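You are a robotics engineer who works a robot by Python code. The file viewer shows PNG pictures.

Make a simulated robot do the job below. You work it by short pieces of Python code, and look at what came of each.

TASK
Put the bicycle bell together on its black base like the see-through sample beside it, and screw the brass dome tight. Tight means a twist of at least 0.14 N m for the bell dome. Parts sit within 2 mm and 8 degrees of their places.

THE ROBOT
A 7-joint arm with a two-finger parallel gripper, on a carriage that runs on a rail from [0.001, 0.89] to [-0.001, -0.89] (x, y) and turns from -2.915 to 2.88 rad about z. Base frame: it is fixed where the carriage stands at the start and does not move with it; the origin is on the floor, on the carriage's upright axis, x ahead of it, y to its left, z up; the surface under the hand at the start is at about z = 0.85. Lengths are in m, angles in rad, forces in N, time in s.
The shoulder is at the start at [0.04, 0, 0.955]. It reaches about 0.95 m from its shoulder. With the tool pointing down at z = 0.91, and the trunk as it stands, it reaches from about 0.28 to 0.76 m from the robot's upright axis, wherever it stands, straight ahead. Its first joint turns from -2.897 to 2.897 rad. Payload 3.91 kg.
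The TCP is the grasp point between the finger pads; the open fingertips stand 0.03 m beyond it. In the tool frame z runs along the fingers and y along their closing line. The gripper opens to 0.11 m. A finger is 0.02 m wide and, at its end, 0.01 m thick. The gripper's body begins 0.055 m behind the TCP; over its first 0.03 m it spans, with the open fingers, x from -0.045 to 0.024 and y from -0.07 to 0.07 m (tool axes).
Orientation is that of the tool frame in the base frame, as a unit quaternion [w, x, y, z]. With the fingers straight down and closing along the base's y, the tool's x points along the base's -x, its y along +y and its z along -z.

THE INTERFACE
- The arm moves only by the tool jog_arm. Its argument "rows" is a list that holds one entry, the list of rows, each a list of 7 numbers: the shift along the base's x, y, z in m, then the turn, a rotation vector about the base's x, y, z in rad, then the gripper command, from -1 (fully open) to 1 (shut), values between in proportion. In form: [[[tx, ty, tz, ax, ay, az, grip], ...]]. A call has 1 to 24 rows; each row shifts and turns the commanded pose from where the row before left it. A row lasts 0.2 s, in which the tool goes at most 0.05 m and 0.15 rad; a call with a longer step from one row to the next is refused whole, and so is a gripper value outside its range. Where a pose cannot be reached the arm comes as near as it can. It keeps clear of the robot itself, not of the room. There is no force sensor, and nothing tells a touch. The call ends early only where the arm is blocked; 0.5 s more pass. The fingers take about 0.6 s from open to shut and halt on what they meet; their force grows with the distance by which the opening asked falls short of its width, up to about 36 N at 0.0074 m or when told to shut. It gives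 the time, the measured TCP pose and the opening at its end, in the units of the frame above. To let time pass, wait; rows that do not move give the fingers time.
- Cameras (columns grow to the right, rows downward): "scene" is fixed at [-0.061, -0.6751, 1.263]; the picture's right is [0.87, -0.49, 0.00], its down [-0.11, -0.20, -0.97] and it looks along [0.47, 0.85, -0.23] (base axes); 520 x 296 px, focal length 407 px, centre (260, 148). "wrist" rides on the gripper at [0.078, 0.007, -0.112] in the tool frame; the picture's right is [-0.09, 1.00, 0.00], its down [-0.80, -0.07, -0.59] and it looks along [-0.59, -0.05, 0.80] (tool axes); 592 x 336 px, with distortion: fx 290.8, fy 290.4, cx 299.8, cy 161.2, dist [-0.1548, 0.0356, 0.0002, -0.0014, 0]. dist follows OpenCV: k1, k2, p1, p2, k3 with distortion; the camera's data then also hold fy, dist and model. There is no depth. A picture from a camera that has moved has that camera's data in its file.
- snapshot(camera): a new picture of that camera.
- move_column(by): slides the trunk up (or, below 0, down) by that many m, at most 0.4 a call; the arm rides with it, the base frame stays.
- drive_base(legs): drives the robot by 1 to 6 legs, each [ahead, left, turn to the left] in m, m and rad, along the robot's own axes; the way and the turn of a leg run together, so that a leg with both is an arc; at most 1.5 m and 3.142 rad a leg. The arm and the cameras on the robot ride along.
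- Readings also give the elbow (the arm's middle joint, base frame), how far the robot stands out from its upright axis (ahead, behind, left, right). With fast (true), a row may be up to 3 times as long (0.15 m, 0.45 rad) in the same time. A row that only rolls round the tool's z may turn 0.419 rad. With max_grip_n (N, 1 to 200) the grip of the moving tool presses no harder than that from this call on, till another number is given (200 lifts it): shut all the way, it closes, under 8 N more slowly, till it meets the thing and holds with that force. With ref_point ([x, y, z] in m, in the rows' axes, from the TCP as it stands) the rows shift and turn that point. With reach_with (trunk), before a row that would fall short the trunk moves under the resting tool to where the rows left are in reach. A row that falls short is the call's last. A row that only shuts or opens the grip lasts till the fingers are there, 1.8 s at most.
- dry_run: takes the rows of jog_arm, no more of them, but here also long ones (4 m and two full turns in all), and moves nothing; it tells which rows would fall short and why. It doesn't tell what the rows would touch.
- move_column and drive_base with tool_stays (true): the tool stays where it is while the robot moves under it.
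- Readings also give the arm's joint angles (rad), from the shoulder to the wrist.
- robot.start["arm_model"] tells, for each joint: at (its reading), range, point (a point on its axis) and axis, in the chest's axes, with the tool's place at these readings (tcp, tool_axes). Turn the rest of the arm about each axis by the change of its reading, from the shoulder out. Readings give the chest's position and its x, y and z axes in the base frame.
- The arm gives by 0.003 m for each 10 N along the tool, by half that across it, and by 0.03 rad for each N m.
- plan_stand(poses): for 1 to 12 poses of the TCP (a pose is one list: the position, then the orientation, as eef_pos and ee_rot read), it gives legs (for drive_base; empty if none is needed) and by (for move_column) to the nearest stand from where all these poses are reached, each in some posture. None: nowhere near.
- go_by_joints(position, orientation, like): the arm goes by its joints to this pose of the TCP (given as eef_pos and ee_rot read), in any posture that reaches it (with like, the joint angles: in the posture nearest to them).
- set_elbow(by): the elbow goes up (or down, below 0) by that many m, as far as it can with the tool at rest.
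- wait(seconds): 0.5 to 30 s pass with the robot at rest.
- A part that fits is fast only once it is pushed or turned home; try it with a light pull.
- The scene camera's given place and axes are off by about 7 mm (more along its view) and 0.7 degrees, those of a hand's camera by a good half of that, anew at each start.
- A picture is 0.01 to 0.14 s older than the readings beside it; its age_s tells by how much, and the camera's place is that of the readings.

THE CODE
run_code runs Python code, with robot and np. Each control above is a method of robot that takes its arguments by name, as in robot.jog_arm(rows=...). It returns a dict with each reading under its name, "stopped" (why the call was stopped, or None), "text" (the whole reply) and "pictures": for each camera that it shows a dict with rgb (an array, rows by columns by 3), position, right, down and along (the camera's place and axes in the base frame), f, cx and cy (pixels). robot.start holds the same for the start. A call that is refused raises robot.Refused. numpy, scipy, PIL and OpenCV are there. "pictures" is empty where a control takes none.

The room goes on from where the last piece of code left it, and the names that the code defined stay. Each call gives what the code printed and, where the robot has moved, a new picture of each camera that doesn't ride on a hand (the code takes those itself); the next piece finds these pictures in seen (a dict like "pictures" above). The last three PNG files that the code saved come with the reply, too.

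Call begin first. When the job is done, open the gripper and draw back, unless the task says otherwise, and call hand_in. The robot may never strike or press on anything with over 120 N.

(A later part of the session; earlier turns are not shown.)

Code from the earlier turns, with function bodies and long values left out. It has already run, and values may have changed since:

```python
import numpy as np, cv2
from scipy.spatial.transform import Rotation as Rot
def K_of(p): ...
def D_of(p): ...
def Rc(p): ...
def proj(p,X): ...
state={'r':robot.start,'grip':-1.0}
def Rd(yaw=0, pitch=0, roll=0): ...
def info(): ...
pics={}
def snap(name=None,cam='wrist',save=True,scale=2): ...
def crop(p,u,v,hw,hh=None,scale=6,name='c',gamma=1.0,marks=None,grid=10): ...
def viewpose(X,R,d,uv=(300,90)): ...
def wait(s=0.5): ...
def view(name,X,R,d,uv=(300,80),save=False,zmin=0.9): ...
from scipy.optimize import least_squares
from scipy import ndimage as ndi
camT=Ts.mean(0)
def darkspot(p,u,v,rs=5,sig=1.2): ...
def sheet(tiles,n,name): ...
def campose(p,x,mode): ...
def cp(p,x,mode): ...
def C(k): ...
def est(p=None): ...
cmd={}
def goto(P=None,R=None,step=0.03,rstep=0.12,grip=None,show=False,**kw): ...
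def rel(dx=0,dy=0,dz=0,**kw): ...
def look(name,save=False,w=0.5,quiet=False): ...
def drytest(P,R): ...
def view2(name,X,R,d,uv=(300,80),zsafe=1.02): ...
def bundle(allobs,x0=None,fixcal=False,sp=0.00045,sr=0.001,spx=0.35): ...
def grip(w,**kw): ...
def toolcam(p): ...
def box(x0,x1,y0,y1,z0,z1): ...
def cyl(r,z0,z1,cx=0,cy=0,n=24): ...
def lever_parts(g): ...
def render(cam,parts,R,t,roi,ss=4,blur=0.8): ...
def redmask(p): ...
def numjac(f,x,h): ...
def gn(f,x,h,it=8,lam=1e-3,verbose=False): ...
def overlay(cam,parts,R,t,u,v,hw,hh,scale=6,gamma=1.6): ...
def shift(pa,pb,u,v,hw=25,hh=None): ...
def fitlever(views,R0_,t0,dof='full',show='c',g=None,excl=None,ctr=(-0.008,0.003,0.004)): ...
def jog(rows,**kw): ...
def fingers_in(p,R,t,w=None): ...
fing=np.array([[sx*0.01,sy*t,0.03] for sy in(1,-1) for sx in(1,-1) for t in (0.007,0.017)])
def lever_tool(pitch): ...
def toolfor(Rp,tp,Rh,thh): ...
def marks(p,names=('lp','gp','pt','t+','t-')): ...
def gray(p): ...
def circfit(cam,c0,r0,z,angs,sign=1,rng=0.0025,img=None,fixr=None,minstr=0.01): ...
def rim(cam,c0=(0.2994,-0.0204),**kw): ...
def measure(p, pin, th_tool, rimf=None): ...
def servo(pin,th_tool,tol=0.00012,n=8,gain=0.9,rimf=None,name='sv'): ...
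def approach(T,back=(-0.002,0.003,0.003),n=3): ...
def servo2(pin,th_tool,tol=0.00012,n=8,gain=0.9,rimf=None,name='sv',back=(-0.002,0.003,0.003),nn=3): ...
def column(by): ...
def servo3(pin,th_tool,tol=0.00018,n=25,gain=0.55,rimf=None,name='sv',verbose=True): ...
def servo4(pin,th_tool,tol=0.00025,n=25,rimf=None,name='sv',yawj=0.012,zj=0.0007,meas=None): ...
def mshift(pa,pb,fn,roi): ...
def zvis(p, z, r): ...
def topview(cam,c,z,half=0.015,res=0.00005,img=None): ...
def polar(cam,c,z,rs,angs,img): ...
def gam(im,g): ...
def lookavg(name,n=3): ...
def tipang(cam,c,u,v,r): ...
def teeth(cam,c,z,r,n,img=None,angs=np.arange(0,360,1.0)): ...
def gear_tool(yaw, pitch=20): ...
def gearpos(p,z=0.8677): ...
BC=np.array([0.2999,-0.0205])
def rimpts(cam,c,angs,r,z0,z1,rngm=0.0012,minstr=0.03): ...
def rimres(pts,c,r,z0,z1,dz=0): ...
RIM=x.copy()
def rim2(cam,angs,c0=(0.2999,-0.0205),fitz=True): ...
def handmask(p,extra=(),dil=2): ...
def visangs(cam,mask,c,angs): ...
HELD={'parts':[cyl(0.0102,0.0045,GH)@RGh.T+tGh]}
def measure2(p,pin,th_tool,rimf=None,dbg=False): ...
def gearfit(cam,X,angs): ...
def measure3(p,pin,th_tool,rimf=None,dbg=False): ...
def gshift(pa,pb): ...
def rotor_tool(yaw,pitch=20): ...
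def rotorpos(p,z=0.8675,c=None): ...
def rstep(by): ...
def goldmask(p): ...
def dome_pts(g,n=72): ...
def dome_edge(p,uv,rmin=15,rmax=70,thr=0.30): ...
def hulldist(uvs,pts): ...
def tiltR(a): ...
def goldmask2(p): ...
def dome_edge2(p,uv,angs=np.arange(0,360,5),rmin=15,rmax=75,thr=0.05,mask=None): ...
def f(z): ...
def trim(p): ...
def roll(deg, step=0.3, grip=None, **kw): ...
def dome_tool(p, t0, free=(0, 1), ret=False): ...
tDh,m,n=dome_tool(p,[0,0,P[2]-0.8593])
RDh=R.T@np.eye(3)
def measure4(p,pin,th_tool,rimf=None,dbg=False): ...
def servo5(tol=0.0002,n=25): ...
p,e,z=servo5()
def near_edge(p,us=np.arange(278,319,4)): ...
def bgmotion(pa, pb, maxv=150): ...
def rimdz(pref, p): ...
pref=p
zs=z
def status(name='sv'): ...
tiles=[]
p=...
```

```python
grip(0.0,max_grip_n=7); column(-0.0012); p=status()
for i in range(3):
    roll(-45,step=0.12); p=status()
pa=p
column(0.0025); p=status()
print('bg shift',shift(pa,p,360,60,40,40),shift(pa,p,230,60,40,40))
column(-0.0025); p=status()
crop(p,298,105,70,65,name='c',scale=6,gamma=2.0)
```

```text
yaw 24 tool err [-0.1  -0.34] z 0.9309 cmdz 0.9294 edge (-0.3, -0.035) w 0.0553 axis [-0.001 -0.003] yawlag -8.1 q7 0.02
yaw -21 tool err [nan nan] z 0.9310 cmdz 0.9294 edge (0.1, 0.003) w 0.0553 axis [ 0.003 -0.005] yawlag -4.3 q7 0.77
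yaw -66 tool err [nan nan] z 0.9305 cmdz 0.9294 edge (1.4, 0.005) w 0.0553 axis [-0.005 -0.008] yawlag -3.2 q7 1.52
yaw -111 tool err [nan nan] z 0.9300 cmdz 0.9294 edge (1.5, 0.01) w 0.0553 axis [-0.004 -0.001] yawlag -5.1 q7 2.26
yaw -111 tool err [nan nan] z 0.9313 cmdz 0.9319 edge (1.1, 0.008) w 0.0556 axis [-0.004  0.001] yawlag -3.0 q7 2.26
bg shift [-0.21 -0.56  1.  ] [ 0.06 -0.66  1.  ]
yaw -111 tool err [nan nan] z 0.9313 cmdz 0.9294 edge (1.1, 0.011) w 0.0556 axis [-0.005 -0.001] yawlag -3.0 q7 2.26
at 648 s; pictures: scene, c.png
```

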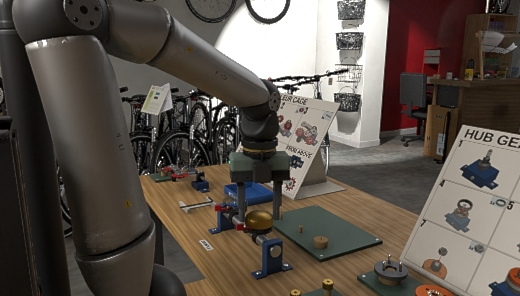

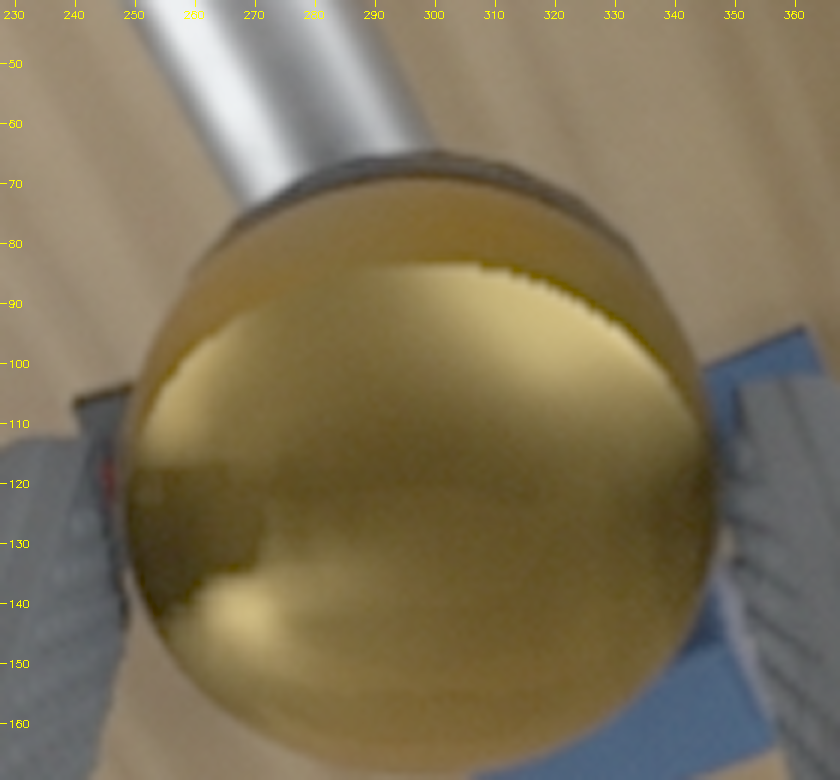

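```python
grip(0.07); Pscrew=cmd['P'].copy(); Rscrew=cmd['R'].copy()
rel(dz=0.04); grip(0.11); roll(240,step=0.35)
Rins=Rd(125,-48); Xi=np.array([BC[0],BC[1],0.928])
Pi=viewpose(Xi,Rins,0.17,(300,75)); print(Pi,Pi+Rins@camT,(fing*[1,6,1]@Rins.T+Pi)[:,2].min(),drytest(Pi,Rins))
```

```text
[ 0.31397788 -0.03669551  0.9756193 ] [ 0.38603344 -0.15203604  0.99264752] 0.948113935270467 every row is in reach
at 653 s; pictures: scene
```

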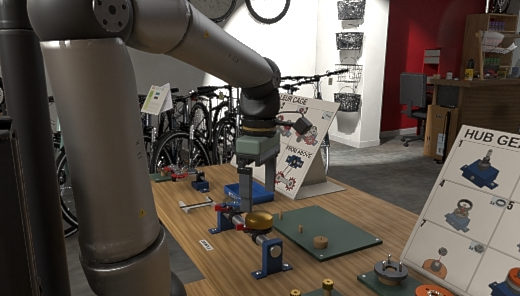

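```python
def inspect(name,X=Xi,R=Rins,d=0.175):
    P=viewpose(X,R,d,(300,75)); goto([cmd['P'][0],cmd['P'][1],max(1.015,cmd['P'][2])]); goto([P[0],P[1],1.015],R); goto(P,step=0.012); return lookavg(name,2)
inspect('I1'); inspect('IS',X=Xi+[0,0.11,0])
sheet([crop(pics[k],298,80,65,50,name=None,scale=6,gamma=2.2) for k in ['I1','IS']],2,'c')
```

```text
I1 t 657.4 P [ 0.3181 -0.036   0.9783] meas-cmd mm [1.6 4.6 0.8] mrad [-6.3 -0.3 -0.4] w 0.1097 q [-0.34  0.04 -0.32  2.16  0.67  1.52 -2.41]
IS t 661.8 P [0.3172 0.0732 0.978 ] meas-cmd mm [0.7 3.8 0.5] mrad [-6.3 -0.  -0. ] w 0.1097 q [-0.46  0.09 -0.16  2.11  0.82  1.36 -2.23]
at 662 s; pictures: scene, c.png
```

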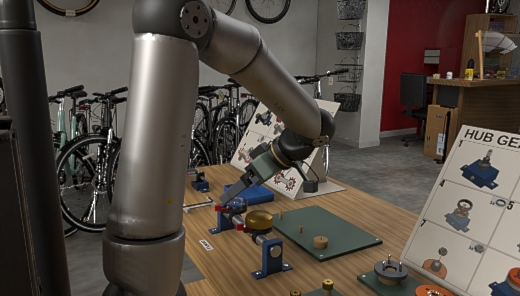

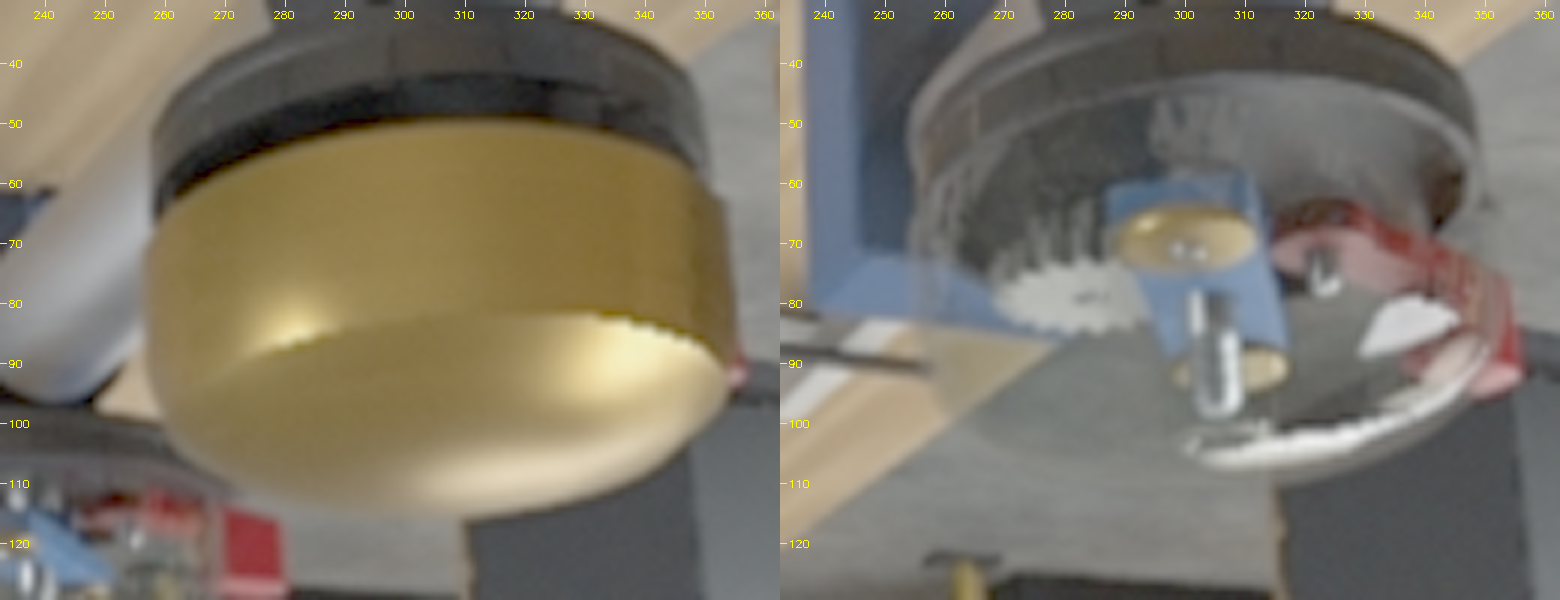

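```python
def hp(p):
    g=np.log(gray(p)+0.03); return ndi.gaussian_filter(g,0.9)-ndi.gaussian_filter(g,5)
def springback(pa,pb):
    cam=C(pa); P,R=est(pa)
    m=np.maximum(handmask(pa,[cyl(0.03,0.015,0.045)],dil=10),handmask(pb,dil=10)); m[180:]=1; m[:6]=1; m[:,:10]=1; m[:,-10:]=1
    vv,uu=np.nonzero(m[::2,::2]==0); uu=uu*2.;vv=vv*2.
    n=cv2.undistortPointsIter(np.c_[uu,vv][:,None],K_of(cam),D_of(cam),None,None,(3,50,1e-9))[:,0]; D=np.c_[n,np.ones(len(n))]@Rc(cam).T
    O=cam['position']; X=O+D*((0.853-O[2])/D[:,2])[:,None]
    X2=O+D*((0.905-O[2])/D[:,2])[:,None]; fix=(np.abs(X2[:,0]-0.30)<0.022)&(X2[:,1]>-0.08)&(X2[:,1]<0.15); X[fix]=X2[fix]
    ok=fix|((X[:,0]>0.245)&(D[:,2]<-0.3)); X=X[ok];uu=uu[ok];vv=vv[ok]
    A=hp(pa); Bm=ndi.spline_filter(hp(pb)); a=A[vv.astype(int),uu.astype(int)]
    piv=np.r_[BC,0.935]
    def f(x):
        Rr=Rot.from_rotvec(np.array([x[4],x[5],x[0]])/1000).as_matrix()
        uv=proj(cam,(X-piv-x[1:4]/1000)@Rr+piv)
        return np.r_[ndi.map_coordinates(Bm,[uv[:,1],uv[:,0]],order=3,prefilter=False,mode='nearest')-a,x[4:6]*0.01]
    s=least_squares(f,np.full(6,1e-2),loss='soft_l1',f_scale=0.02,diff_step=None,x_scale=1.0,jac=lambda x:numjac(f,x,[0.3,0.05,0.05,0.05,0.3,0.3]),max_nfev=25)
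    return np.round(s.x,2)
def gap(p):
    g=ndi.gaussian_filter(gray(p),0.5); r_=ndi.gaussian_filter(p['rgb'][...,0].astype(float),0.5); out=[]
    for u in range(288,309,2):
        vv=np.arange(58,76,0.1); pr=ndi.map_coordinates(g,[vv,np.full(len(vv),u)],order=3); i=pr.argmin(); d=np.gradient(pr)
        out.append((vv[d[:i].argmin()] if i>0 else np.nan,vv[i+d[i:].argmax()],pr[i]/pr[0]))
    return np.round(np.nanmedian(out,0),2)
XY=np.array([0.298,-0.0239]); ZS=0.966
def toyaw(y,step=0.35):
    cur=state.get('yaw'); roll(y-cur,step=step); state['yaw']=y
def stroke(F,y0=170,y1=-115,name='S',step=0.2):
    grip(0.068); toyaw(y0+12); toyaw(y0,0.15); p0=look(name+'a',quiet=True)
    grip(0.06); grip(0.0,max_grip_n=F); p1=look(name+'b',quiet=True)
    toyaw(y1,step); pa=look(name+'c',quiet=True); grip(0.068); pb=look(name+'d',quiet=True)
    sb=springback(pa,pb)
    print(name,'F',F,'w',p1['w'],pa['w'],'gap before',gap(p0),'closing moved',springback(p0,p1)[:4],'| release: roll mrad %.2f -> %.3f Nm'%(sb[0],-sb[0]/30),'xyz',sb[1:4],'tilt',sb[4:],'z %.4f'%est(pa)[0][2])
goto([cmd['P'][0],cmd['P'][1],1.015]); goto([XY[0],XY[1],1.015],Rd(150)); state['yaw']=150; grip(0.068)
goto([XY[0],XY[1],0.985],step=0.015); goto([XY[0],XY[1],ZS],step=0.006); p=look('sv')
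stroke(6,name='S1')
sheet([crop(pics['S1'+k],298,105,75,65,name=None,scale=3,gamma=2.0,grid=20) for k in 'abcd'],2,'c')
```

```text
sv t 670.6 P [ 0.3007 -0.0206  0.9666] meas-cmd mm [2.7 3.3 0.6] mrad [-1.1 -0.6 -2.1] w 0.0678 q [-0.52 -0.2   0.    2.24 -0.    1.1  -2.09]
S1 F 6 w 0.0545 0.0546 gap before [65.5  70.4   0.27] closing moved [-0.15 -0.07 -0.46 -0.04] | release: roll mrad 0.36 -> -0.012 Nm xyz [ 0.89 -0.52  0.31] tilt [-0.22 -0.4 ] z 0.9660
at 685 s; pictures: scene, c.png
```

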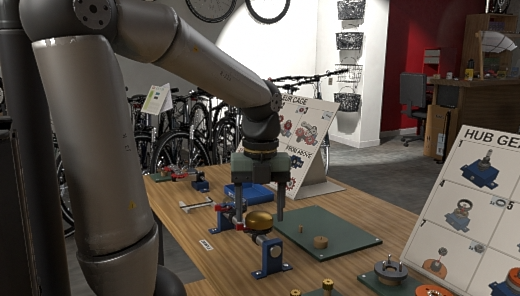

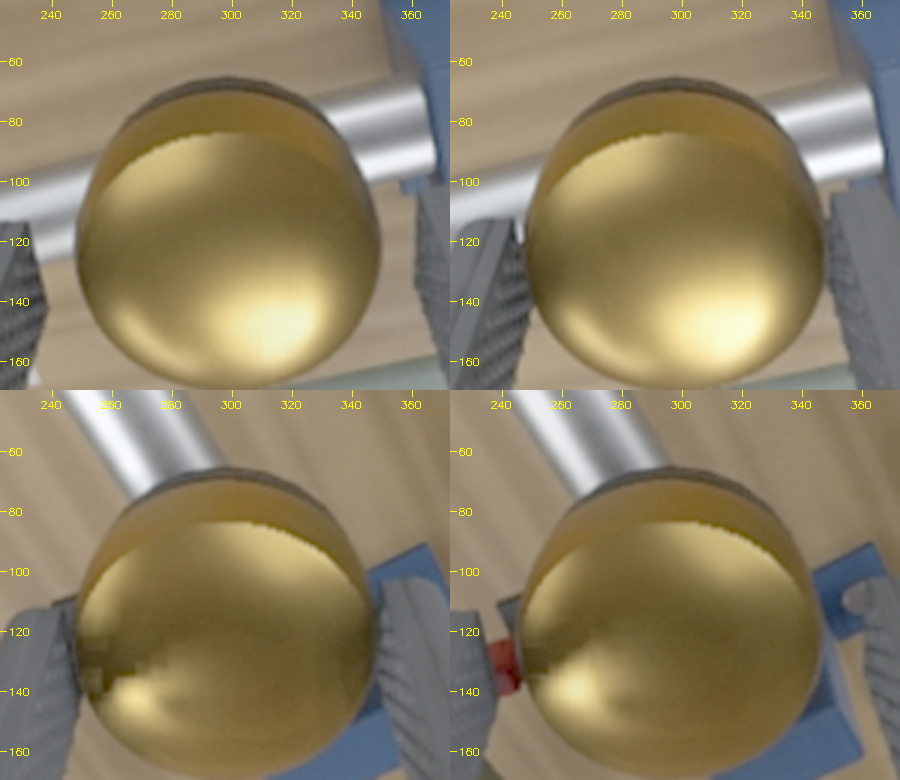

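```python
XY=XY+[-0.0005,0.0002]; goto([XY[0],XY[1],ZS])
stroke(6,name='S2'); stroke(6,name='S3')
sheet([crop(pics[k],298,85,45,30,name=None,scale=5,gamma=2.0) for k in ['S1a','S2a','S3a','S1d','S2d','S3d']],3,'c')
```

```text
S2 F 6 w 0.0556 0.0559 gap before [64.4  68.5   0.31] closing moved [0.04 0.04 0.24 0.01] | release: roll mrad 0.13 -> -0.004 Nm xyz [0.17 0.05 0.25] tilt [0.02 0.11] z 0.9646
S3 F 6 w 0.0553 0.0549 gap before [64.4  68.4   0.33] closing moved [-0.62 -0.16 -0.53  0.03] | release: roll mrad 0.15 -> -0.005 Nm xyz [ 0.07 -0.07  0.01] tilt [ 0.35 -0.01] z 0.9652
at 717 s; pictures: scene, c.png
```

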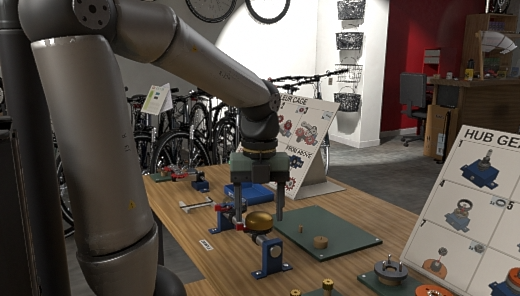

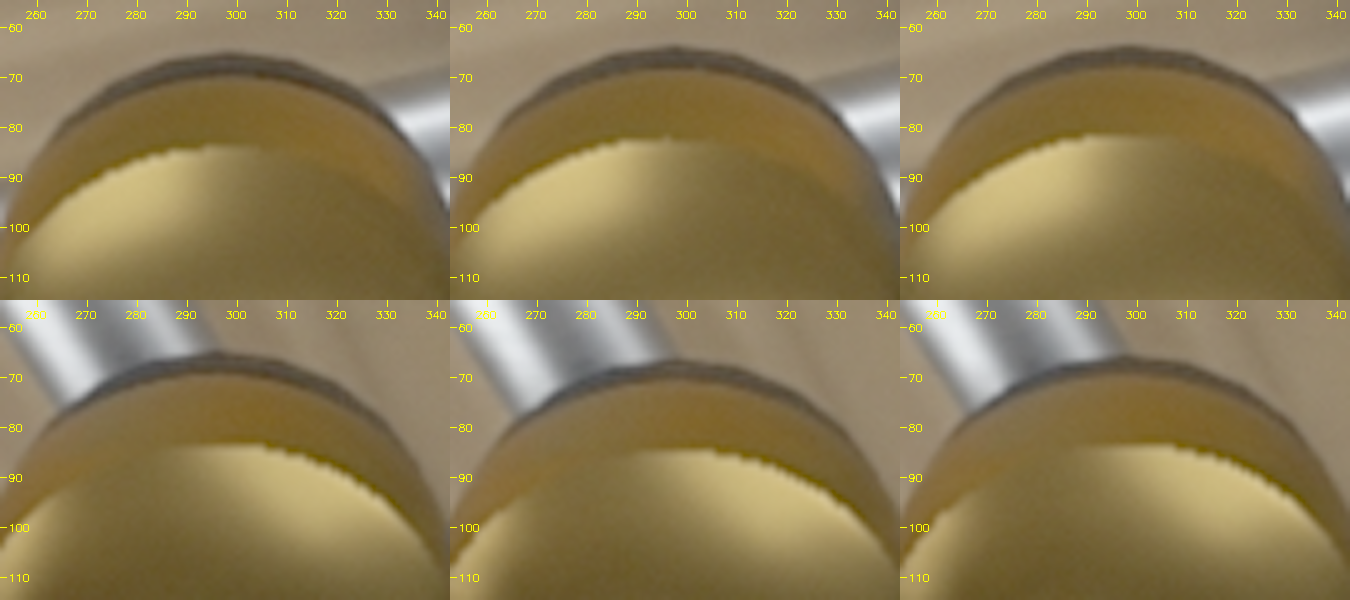

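```python
column(0.0012); p=look('sv')
stroke(6,name='S4')
sheet([crop(pics[k],298,85,45,30,name=None,scale=5,gamma=2.0) for k in ['S3a','S4a','S3d','S4d']],2,'c')
```

```text
sv t 718.4 P [ 0.3002 -0.0189  0.9673] meas-cmd mm [2.7 4.8 0.1] mrad [-0.8  0.5 -1.5] w 0.0677 q [ 0.1  -0.24  0.54  2.23  0.13  1.12  2.37]
S4 F 6 w 0.0555 0.0551 gap before [64.4  67.5   0.33] closing moved [-0.42 -0.35 -1.74 -0.16] | release: roll mrad 0.13 -> -0.004 Nm xyz [-0.   -0.02 -0.04] tilt [-0.12 -0.12] z 0.9672
at 733 s; pictures: scene, c.png
```

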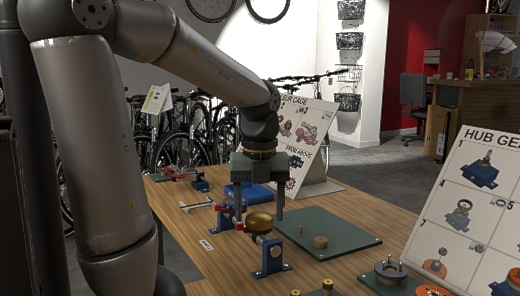

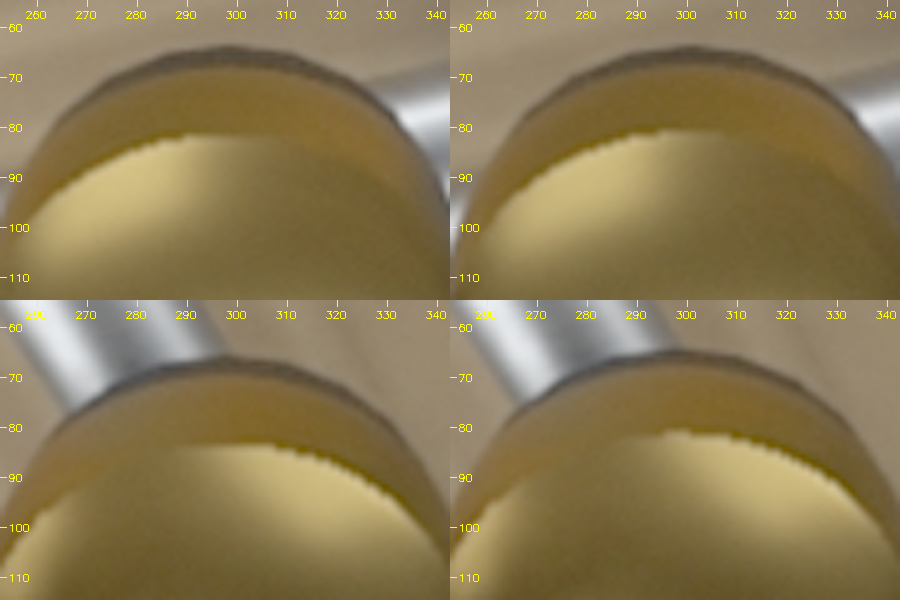

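```python
Pscrew=cmd['P'].copy()
def go_inspect(name):
    rel(dz=0.045); grip(0.11); toyaw(125); inspect(name)
def back_to_screw(yaw,z,xy=None):
    xy=Pscrew[:2] if xy is None else xy
    goto([cmd['P'][0],cmd['P'][1],1.015]); goto([xy[0],xy[1],1.015],Rd(125)); state['yaw']=125; grip(0.068); toyaw(yaw)
    goto([xy[0],xy[1],0.985],step=0.015); goto([xy[0],xy[1],z],step=0.006)
go_inspect('I2')
sheet([crop(pics[k],298,80,60,50,name=None,scale=4,gamma=2.2) for k in ['I1','I2','IS']],3,'c')
def sidegap(p):
    cam=C(p); az=np.arctan2(*(cam['position'][:2]-BC)[::-1]); zz_=np.arange(0.914,0.950,0.0001); out=[]
    for a in az+np.radians([-20,-10,0,10,20]):
        uv=proj(cam,np.c_[np.full(len(zz_),BC[0]+0.0272*np.cos(a)),np.full(len(zz_),BC[1]+0.0272*np.sin(a)),zz_])
        out.append([ndi.map_coordinates(p['rgb'][...,c].astype(float),[uv[:,1],uv[:,0]],order=3) for c in range(3)])
    return zz_,np.mean(out,0)
for k in ('I1','I2'):
    zz_,pr=sidegap(pics[k]); print(k,[(round(z*1000,1),int(v)) for z,v in zip(zz_[20:190:5],pr[0][20:190:5])])
```

```text
I2 t 741.8 P [ 0.3186 -0.0357  0.9761] meas-cmd mm [ 2.   4.9 -1.4] mrad [-0.  -4.  -4.3] w 0.1099 q [-0.42  0.05 -0.41  2.17  0.68  1.51 -2.42]
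I1 [(np.float64(916.0), 24), (np.float64(916.5), 25), (np.float64(917.0), 26), (np.float64(917.5), 24), (np.float64(918.0), 18), (np.float64(918.5), 16), (np.float64(919.0), 17), (np.float64(919.5), 18), (np.float64(920.0), 19), (np.float64(920.5), 18), (np.float64(921.0), 17), (np.float64(921.5), 17), (np.float64(922.0), 17), (np.float64(922.5), 17), (np.float64(923.0), 17), (np.float64(923.5), 17), (np.float64(924.0), 15), (np.float64(924.5), 9), (np.float64(925.0), 4), (np.float64(925.5), 4), (np.float64(926.0), 3), (np.float64(926.5), 3), (np.float64(927.0), 3), (np.float64(927.5), 4), (np.float64(928.0), 5), (np.float64(928.5), 17), (np.float64(929.0), 42), (np.float64(929.5), 62), (np.float64(930.0), 67), (np.float64(930.5), 67), (np.float64(931.0), 68), (np.float64(931.5), 68), (np.float64(932.0), 68), (np.float64(932.5), 69)]
I2 [(np.float64(916.0), 26), (np.float64(916.5), 26), (np.float64(917.0), 26), (np.float64(917.5), 24), (np.float64(918.0), 20), (np.float64(918.5), 19), (np.float64(919.0), 20), (np.float64(919.5), 21), (np.float64(920.0), 21), (np.float64(920.5), 19), (np.float64(921.0), 18), (np.float64(921.5), 18), (np.float64(922.0), 17), (np.float64(922.5), 17), (np.float64(923.0), 17), (np.float64(923.5), 16), (np.float64(924.0), 15), (np.float64(924.5), 8), (np.float64(925.0), 4), (np.float64(925.5), 5), (np.float64(926.0), 20), (np.float64(926.5), 47), (np.float64(927.0), 65), (np.float64(927.5), 70), (np.float64(928.0), 70), (np.float64(928.5), 70), (np.float64(929.0), 70), (np.float64(929.5), 70), (np.float64(930.0), 71), (np.float64(930.5), 71), (np.float64(931.0), 71), (np.float64(931.5), 70), (np.float64(932.0), 71), (np.float64(932.5), 71)]
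at 742 s; pictures: scene, c.png
```

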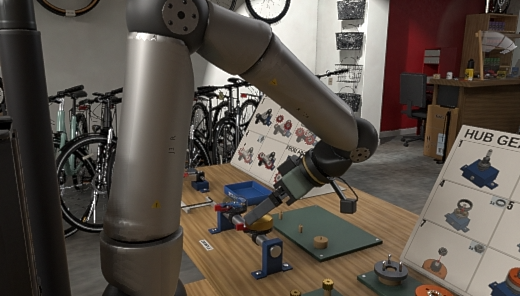

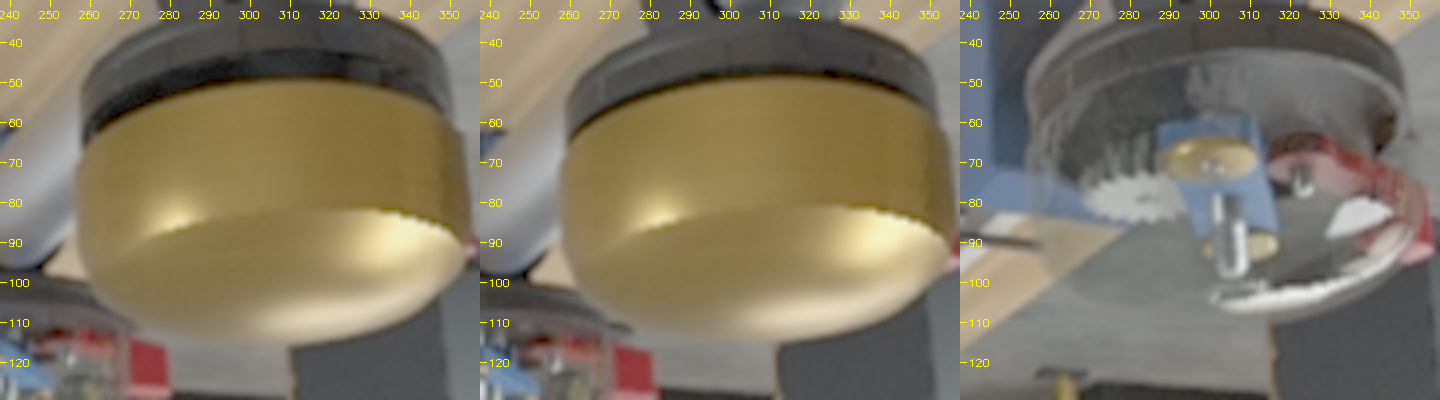

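```python
back_to_screw(170,0.9662); p=look('sv')
stroke(6,name='S5'); stroke(6,name='S6')
sheet([crop(pics[k],298,85,45,30,name=None,scale=5,gamma=2.0) for k in ['S4a','S5a','S6a','S4d','S5d','S6d']],3,'c')
```

```text
sv t 751.1 P [ 0.3009 -0.0194  0.9653] meas-cmd mm [ 3.4  4.3 -0.9] mrad [-1.9 -2.1 -6.7] w 0.0681 q [-0.65 -0.2  -0.11  2.24 -0.03  1.1  -2.41]
S5 F 6 w 0.0556 0.0552 gap before [64.3  67.3   0.35] closing moved [-0.68 -0.12 -0.95 -0.03] | release: roll mrad -0.02 -> 0.001 Nm xyz [-0.86  0.43 -0.02] tilt [0.11 0.3 ] z 0.9664
S6 F 6 w 0.0554 0.0549 gap before [64.6  67.6   0.36] closing moved [-4.78 -0.2  -0.93 -0.  ] | release: roll mrad -0.28 -> 0.009 Nm xyz [-0.49  0.18 -0.1 ] tilt [0.25 0.09] z 0.9660
at 778 s; pictures: scene, c.png
```

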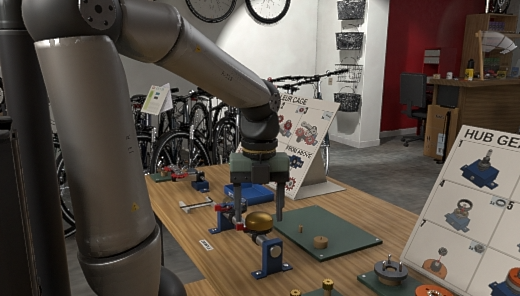

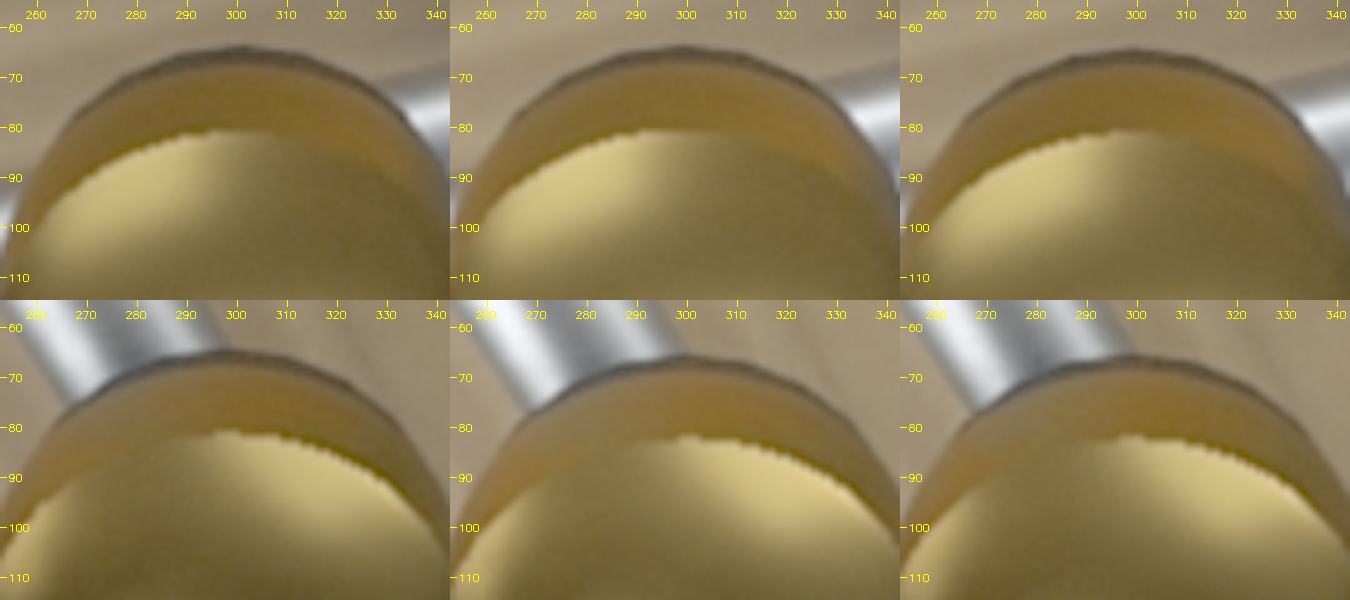

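```python
Pscrew=cmd['P'].copy(); go_inspect('I3')
def gapmm(k):
    zz_,pr=sidegap(pics[k]); r_=pr[0]; d=np.gradient(ndi.gaussian_filter1d(r_,2)); i=d.argmax(); lo=max(0,i-60); j=lo+d[lo:i].argmin()
    return round(zz_[j]*1000,2),round(zz_[i]*1000,2),round((zz_[i]-zz_[j])*1000,2)
for k in ('I1','I2','I3'): print(k,gapmm(k))
sheet([crop(pics[k],302,75,55,50,name=None,scale=5,gamma=2.2) for k in ['I2','I3','IS']],3,'c')
```

```text
I3 t 786.7 P [ 0.3178 -0.0362  0.9779] meas-cmd mm [1.3 4.4 0.4] mrad [-2.7 -3.4 -1.5] w 0.11 q [-0.5   0.04 -0.49  2.16  0.68  1.52 -2.42]
I1 (np.float64(924.5), np.float64(928.9), np.float64(4.4))
I2 (np.float64(924.4), np.float64(926.3), np.float64(1.9))
I3 (np.float64(924.8), np.float64(926.7), np.float64(1.9))
at 787 s; pictures: scene, c.png
```

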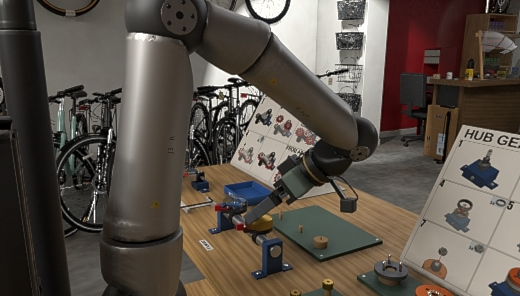

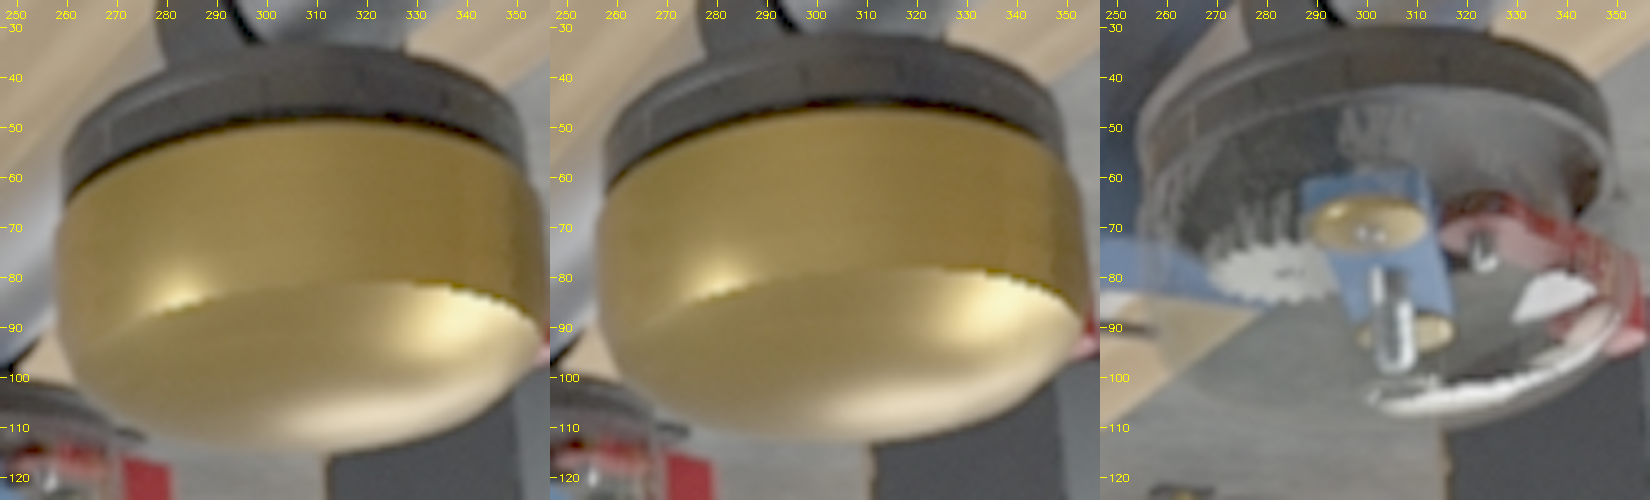

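```python
back_to_screw(46,0.9665,xy=Pscrew[:2]+[-0.0004,0.0]); toyaw(38,0.1)
column(-0.005); p=look('T0')
crop(p,298,115,90,70,name='c',scale=5,gamma=2.0)
def lagtest(n,step_mrad,ref):
    out=[]; prev=ref; tot=0
    for i in range(n):
        toyaw(state['yaw']-np.degrees(step_mrad/1000)); p=look('sv',quiet=True); sb=springback(prev,p); tot+=sb[0]; prev=p
        out.append('%.1f'%(tot+(i+1)*step_mrad))
    print('lag mrad',' '.join(out)); return prev
p=lagtest(6,4,p)
grip(0.06); grip(0.0,max_grip_n=6); p2=look('sv',quiet=True); print('closing',springback(p,p2),p2['w'])
p=lagtest(8,4,p2)
grip(0.068); p2=look('sv',quiet=True); print('release',springback(p,p2))
```

```text
T0 t 798.0 P [ 0.2986 -0.0191  0.9626] meas-cmd mm [1.5 4.6 1.1] mrad [-0.2  0.3 -2.2] w 0.0678 q [-0.46 -0.2   0.05  2.24  0.01  1.1  -0.15]
lag mrad 4.1 -0.4 3.5 -1.0 3.1 -1.7
closing [ 0.87  1.03 -1.46 -0.16 -5.28 -0.5 ] 0.0554
lag mrad 1.8 5.7 5.7 4.7 8.5 8.2 5.8 9.5
release [-8.71 -1.86  1.04  0.08  0.52  0.29]
at 814 s; pictures: scene, c.png
```

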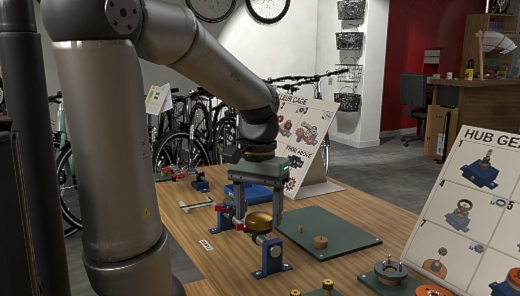

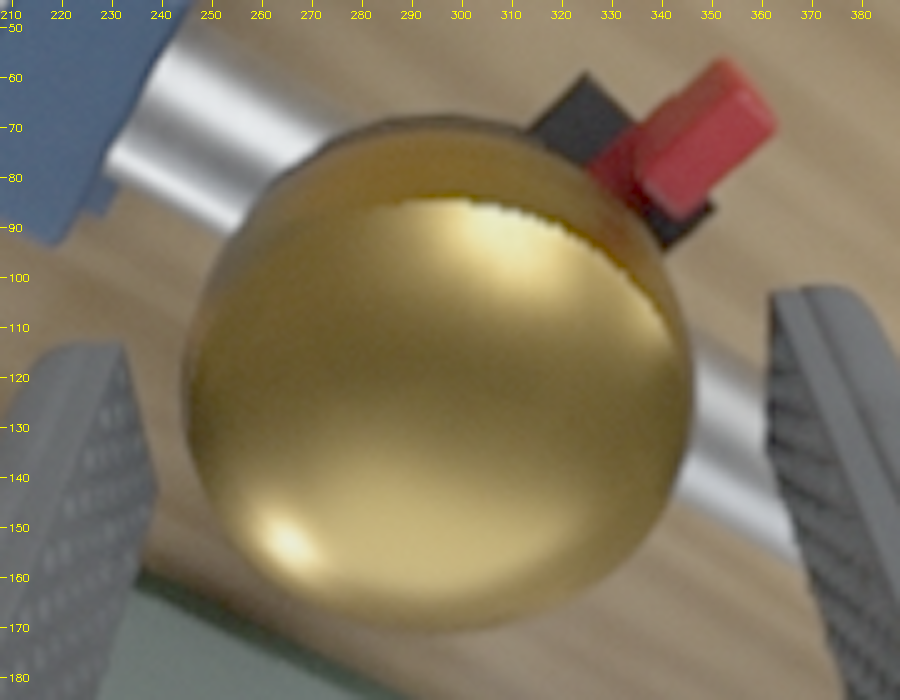

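```python
def trial(F,ang=0.1,step=0.01,recenter=True):
    p0=look('sv',quiet=True); grip(0.06); grip(0.0,max_grip_n=F); p1=look('sv',quiet=True); c=springback(p0,p1)
    toyaw(state['yaw']-np.degrees(ang),step); pa=look('sv',quiet=True); grip(0.066); pb=look('sv',quiet=True); sb=springback(pa,pb)
    print('F',F,'yaw %.0f'%state['yaw'],'w',p1['w'],pa['w'],'closing',c[:4],'| release roll %.2f -> %.3f Nm'%(sb[0],-sb[0]/30),'xyz',sb[1:4],'tilt',sb[4:])
    if recenter and np.hypot(*sb[1:3])>0.5: rel(-sb[1]*0.0007,-sb[2]*0.0007,0)
    return sb
rel(0.0016,-0.001,0)
for i in range(4): trial(6)
```

```text
F 6 yaw 29 w 0.0553 0.0556 closing [ 0.11 -0.02 -0.01  0.02] | release roll -0.20 -> 0.007 Nm xyz [ 0.41 -1.47  1.04] tilt [ 0.1  -0.43]
F 6 yaw 23 w 0.0558 0.0553 closing [ 0.07  0.13 -0.17  0.04] | release roll 0.04 -> -0.001 Nm xyz [-0.94  0.57  0.04] tilt [-0.16  0.38]
F 6 yaw 18 w 0.0554 0.055 closing [-0.11  0.   -0.05  0.01] | release roll -8.74 -> 0.291 Nm xyz [-0.51 -0.86  0.03] tilt [-0.34  0.69]
F 6 yaw 12 w 0.055 0.0558 closing [ 0.21  0.12 -0.37 -0.04] | release roll -8.12 -> 0.271 Nm xyz [-0.93  0.56  0.09] tilt [0.41 0.91]
at 842 s; pictures: scene
```

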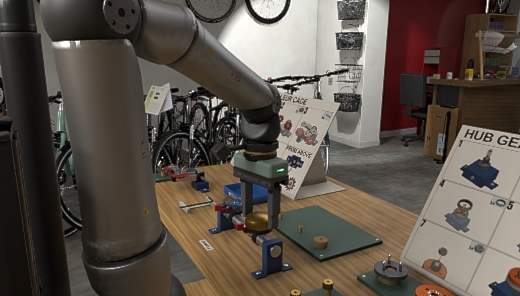

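```python
def lagseries(n,step_mrad,prev,lag0):
    out=[];ws=[]; lag=lag0
    for i in range(n):
        toyaw(state['yaw']-np.degrees(step_mrad/1000),0.01); p=look('sv',quiet=True); sb=springback2(prev,p,-step_mrad); lag+=sb[0]+step_mrad; prev=p; out.append(lag); ws.append(p['w']*1000)
    print('lag',np.round(out,1),'mean %.2f'%np.mean(out),'\nw',np.round(ws,1)); return prev,lag,out
import inspect as _i
def springback2(pa,pb,r0=0.0):
    cam=C(pa)
    m=np.maximum(handmask(pa,[cyl(0.03,0.015,0.045)],dil=12),handmask(pb,dil=12)); m[175:]=1; m[:10]=1; m[:,:14]=1; m[:,-14:]=1
    vv,uu=np.nonzero(m[::2,::2]==0); uu=uu*2.;vv=vv*2.
    n=cv2.undistortPointsIter(np.c_[uu,vv][:,None],K_of(cam),D_of(cam),None,None,(3,50,1e-9))[:,0]; D=np.c_[n,np.ones(len(n))]@Rc(cam).T
    O=cam['position']; X=O+D*((0.853-O[2])/D[:,2])[:,None]
    X2=O+D*((0.905-O[2])/D[:,2])[:,None]; fix=(np.abs(X2[:,0]-0.30)<0.022)&(X2[:,1]>-0.08)&(X2[:,1]<0.15); X[fix]=X2[fix]
    ok=fix|((X[:,0]>0.245)&(D[:,2]<-0.3)); X=X[ok];uu=uu[ok];vv=vv[ok]
    A=hp(pa); Bm=ndi.spline_filter(hp(pb)); a=A[vv.astype(int),uu.astype(int)]; piv=np.r_[BC,0.935]
    def f(x):
        Rr=Rot.from_rotvec(np.array([x[4],x[5],x[0]])/1000).as_matrix(); uv=proj(cam,(X-piv-x[1:4]/1000)@Rr+piv)
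        return np.r_[ndi.map_coordinates(Bm,[uv[:,1],uv[:,0]],order=3,prefilter=False,mode='nearest')-a,x[4:6]*0.01]
    s=least_squares(f,np.r_[r0+0.01,np.full(5,1e-2)],loss='soft_l1',f_scale=0.02,jac=lambda x:numjac(f,x,[0.3,0.05,0.05,0.05,0.3,0.3]),max_nfev=30)
    return np.round(s.x,2)
grip(0.06); grip(0.0,max_grip_n=10); toyaw(-16,0.03); p=look('T1')
p,lag,g10=lagseries(16,20,p,0)
grip(0.066); p2=look('sv',quiet=True); sb=springback2(p,p2); print('release',sb); lag+=sb[0]
p,lag,fr=lagseries(12,20,p2,lag)
print('mean twist %.3f Nm'%((np.mean(g10)-np.mean(fr))/30),'yaw',state['yaw'])
```

```text
T1 t 847.9 P [ 0.3021 -0.0208  0.9622] meas-cmd mm [2.  3.1 0.7] mrad [-7.8  3.5  0.5] w 0.0556 q [-0.34 -0.19  0.16  2.23  0.03  1.1   0.76]
lag [ 2.4  1.3 -1.9  3.6  0.4  5.8  2.8 -1.7  4.1  5.4  9.7 11.6 15.5  7.7
  9.1 11.2] mean 5.44 
w [55.6 55.6 55.5 55.5 55.3 55.2 55.1 54.6 54.6 54.6 55.1 55.2 55.1 55.3
 55.3 55.3]
release [-9.23  0.86  2.06  0.37  0.8   0.19]
lag [7.  8.7 1.9 5.9 4.1 6.2 3.8 2.  4.3 2.1 5.1 2. ] mean 4.42 
w [66.4 66.4 66.4 66.4 66.4 66.4 66.4 66.4 66.4 66.4 66.4 66.4]
mean twist 0.034 Nm yaw -48.085636527326095
at 883 s; pictures: scene
```

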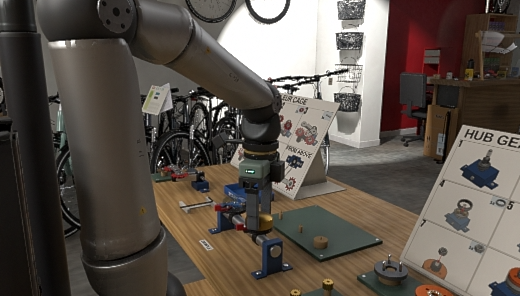

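```python
def series(F,y0=38,n=30,step_mrad=26):
    grip(0.066); toyaw(y0+8); toyaw(y0,0.05)
    if F: grip(0.06); grip(0.0,max_grip_n=F)
    L=[];W=[];E=[]
    for i in range(n):
        toyaw(state['yaw']-np.degrees(step_mrad/1000),0.013); p=look('sv',quiet=True); P,R=est(p)
        L.append(Rot.from_matrix(R@cmd['R'].T).as_rotvec()[2]*1000); W.append(p['w']*1000); E.append((P-cmd['P'])*1000)
    L=np.array(L); print('F',F,'lag mean %.2f sd %.2f'%(L[2:].mean(),L[2:].std()),'pos',np.round(np.mean(E,0),2),'\n',np.round(L,0).astype(int).tolist(),'\n',np.round(W,1).tolist() if F else '')
    if F: grip(0.066)
    return L,np.mean(E,0)
L0,E0=series(0); L10,E10=series(10)
print('twist %.3f'%((L10[2:].mean()-L0[2:].mean())/30))
```

```text
F 0 lag mean 1.04 sd 2.06 pos [2.1  4.36 0.6 ] 
 [0, 0, 3, 5, 5, 4, 3, 1, 2, 1, 2, 2, 2, 1, 3, 3, 3, 2, 0, -1, 2, 0, 0, -1, -1, -2, 0, -2, -1, -3] 
 
F 10 lag mean 0.22 sd 3.45 pos [2.23 3.86 0.78] 
 [10, 5, 4, 6, 0, 1, 2, 0, -2, -1, 0, -1, -1, 0, 5, 5, 4, 0, 3, 3, 2, 0, -6, 1, -5, -5, -8, -3, -1, 4] 
 [55.2, 55.5, 55.4, 55.6, 55.5, 55.7, 55.7, 55.4, 55.2, 55.1, 55.0, 55.0, 54.9, 55.0, 54.7, 55.2, 55.2, 55.3, 55.5, 55.5, 55.5, 55.5, 55.4, 55.4, 55.3, 54.7, 54.9, 54.8, 55.0, 54.8]
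twist -0.027
at 967 s; pictures: scene
```

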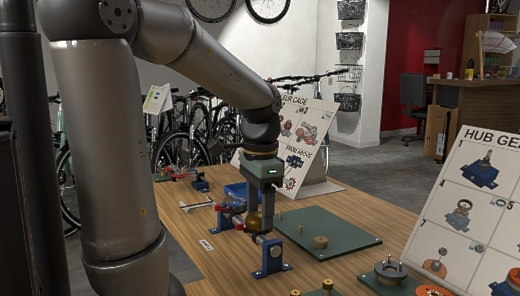

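```python
toyaw(-4.6,0.05); p=look('sv'); column(0.958-est(p)[0][2]); column(0.001); p=look('T2')
grip(0.06); grip(0.0,max_grip_n=10); p1=look('sv',quiet=True); print('closing',springback2(p,p1),p1['w']); prev=p1; tot=0
for i in range(8):
    column(0.001); p=look('sv',quiet=True); sb=springback2(prev,p); tot+=sb[3]; prev=p
    print('cmd %d rose %.2f give %.2f'%(i+1,tot,i+1-tot),'read %.2f'%((est(p)[0][2]-est(p1)[0][2])*1000),p['w'])
grip(0.066); p2=look('sv',quiet=True); print('release',springback2(p,p2),'read %.2f'%((est(p2)[0][2]-est(p1)[0][2])*1000))
```

```text
sv t 968.2 P [ 0.3013 -0.0192  0.9629] meas-cmd mm [1.3 4.7 1.4] mrad [ 2.6  3.5 -6.7] w 0.0661 q [-0.32 -0.2   0.17  2.23  0.04  1.1   0.56]
T2 t 969.9 P [ 0.3016 -0.0198  0.9574] meas-cmd mm [ 1.5  4.  -0.1] mrad [ 2.3  3.4 -8.1] w 0.0661 q [-0.37 -0.2   0.13  2.23  0.03  1.11  0.57]
closing [ 0.03  0.11 -0.42  1.03 -2.3  -1.03] 0.0547
cmd 1 rose 0.01 give 0.99 read 0.00 0.0547
cmd 2 rose 0.02 give 1.98 read -0.01 0.0547
cmd 3 rose 1.27 give 1.73 read 0.86 0.0547
cmd 4 rose 1.29 give 2.71 read 0.91 0.0547
cmd 5 rose 1.66 give 3.34 read 1.24 0.0547
cmd 6 rose 4.38 give 1.62 read 3.89 0.0547
cmd 7 rose 4.52 give 2.48 read 4.00 0.0547
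cmd 8 rose 6.50 give 1.50 read 4.74 0.0546
release [-0.27  0.43  0.95  2.2   0.75 -0.83] read 7.23
at 981 s; pictures: scene
```

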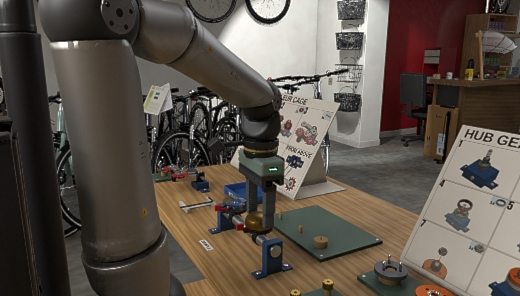

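```python
Pscrew=cmd['P'].copy(); go_inspect('I4'); inspect('IS2',X=Xi+[0,0.11,0])
R2_=Rd(-90,-40); print(drytest(viewpose(Xi,R2_,0.18,(300,75)),R2_))
goto([cmd['P'][0],cmd['P'][1],1.03]); goto([0.33,0.03,1.03],Rd(30),rstep=0.14); goto(None,Rd(-70),rstep=0.14)
inspect('K1',R=Rd(-70,-40),d=0.185); inspect('KS',X=Xi+[0,0.11,0],R=Rd(-70,-40),d=0.185)
def rect(k,c,half=0.05,res=0.00014):
    # view resampled on the upright plane through the bell's axis that faces the camera
    cam=C(k); az=np.arctan2(*(cam['position'][:2]-c)[::-1]); t=np.array([-np.sin(az),np.cos(az),0])
    a=np.arange(-half,half,res); zz_=np.arange(0.972,0.895,-res); A,Z=np.meshgrid(a,zz_)
    X=np.r_[c,0]+A.ravel()[:,None]*t+np.c_[np.zeros((Z.size,2)),Z.ravel()]; uv=proj(cam,X).astype(np.float32)
    im=gam(cv2.remap(np.float32(cam['rgb']),uv[:,0].reshape(A.shape),uv[:,1].reshape(A.shape),cv2.INTER_CUBIC),2.1).copy()
    for z in np.arange(0.90,0.971,0.005):
        y=int((0.972-z)/res); cv2.line(im,(0,y),(14,y),(255,255,0),1); cv2.line(im,(350,y),(364,y),(0,255,0),1); cv2.putText(im,'%d'%round(z*1000),(16,y+4),0,0.4,(255,255,0),1)
    return im
cB=RIM[:2]; cS=RIM[:2]+[0.0002,0.1098]
sheet([rect('I4',cB),rect('IS2',cS),rect('K1',cB),rect('KS',cS)],2,'c'); print(gapmm('I4'))
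```

```text
I4 t 988.7 P [ 0.3165 -0.0365  0.9778] meas-cmd mm [0.  4.1 0.2] mrad [-5.5 -0.8 -4.8] w 0.1098 q [-0.54  0.04 -0.52  2.16  0.68  1.52 -2.41]
IS2 t 993.0 P [0.3174 0.0746 0.9795] meas-cmd mm [0.9 5.2 2. ] mrad [-5.6 -1.  -5.3] w 0.1098 q [-0.65  0.08 -0.35  2.1   0.83  1.38 -2.22]
would fall short: row 1 (row 1: joint 6, 7 at its end (1 is at the shoulder); short by 0.004 m and 0.122 rad; another posture of the arm reaches the last pose; with reach_with the robot looks for a place from which the rows are in reach)
K1 t 1003.5 P [0.2891 0.0086 0.9848] meas-cmd mm [ 0.2  4.  -1. ] mrad [ 5.2 -1.2 -7.1] w 0.1098 q [-0.63  0.    0.34  2.12 -0.55  1.49  2.38]
KS t 1007.7 P [0.2871 0.1183 0.9871] meas-cmd mm [-1.7  3.7  1.4] mrad [ 5.6 -2.5 -7.7] w 0.1098 q [-0.79  0.25  0.36  1.83 -0.53  1.64  2.52]
(np.float64(924.7), np.float64(926.6), np.float64(1.9))
at 1008 s; pictures: scene, c.png
```

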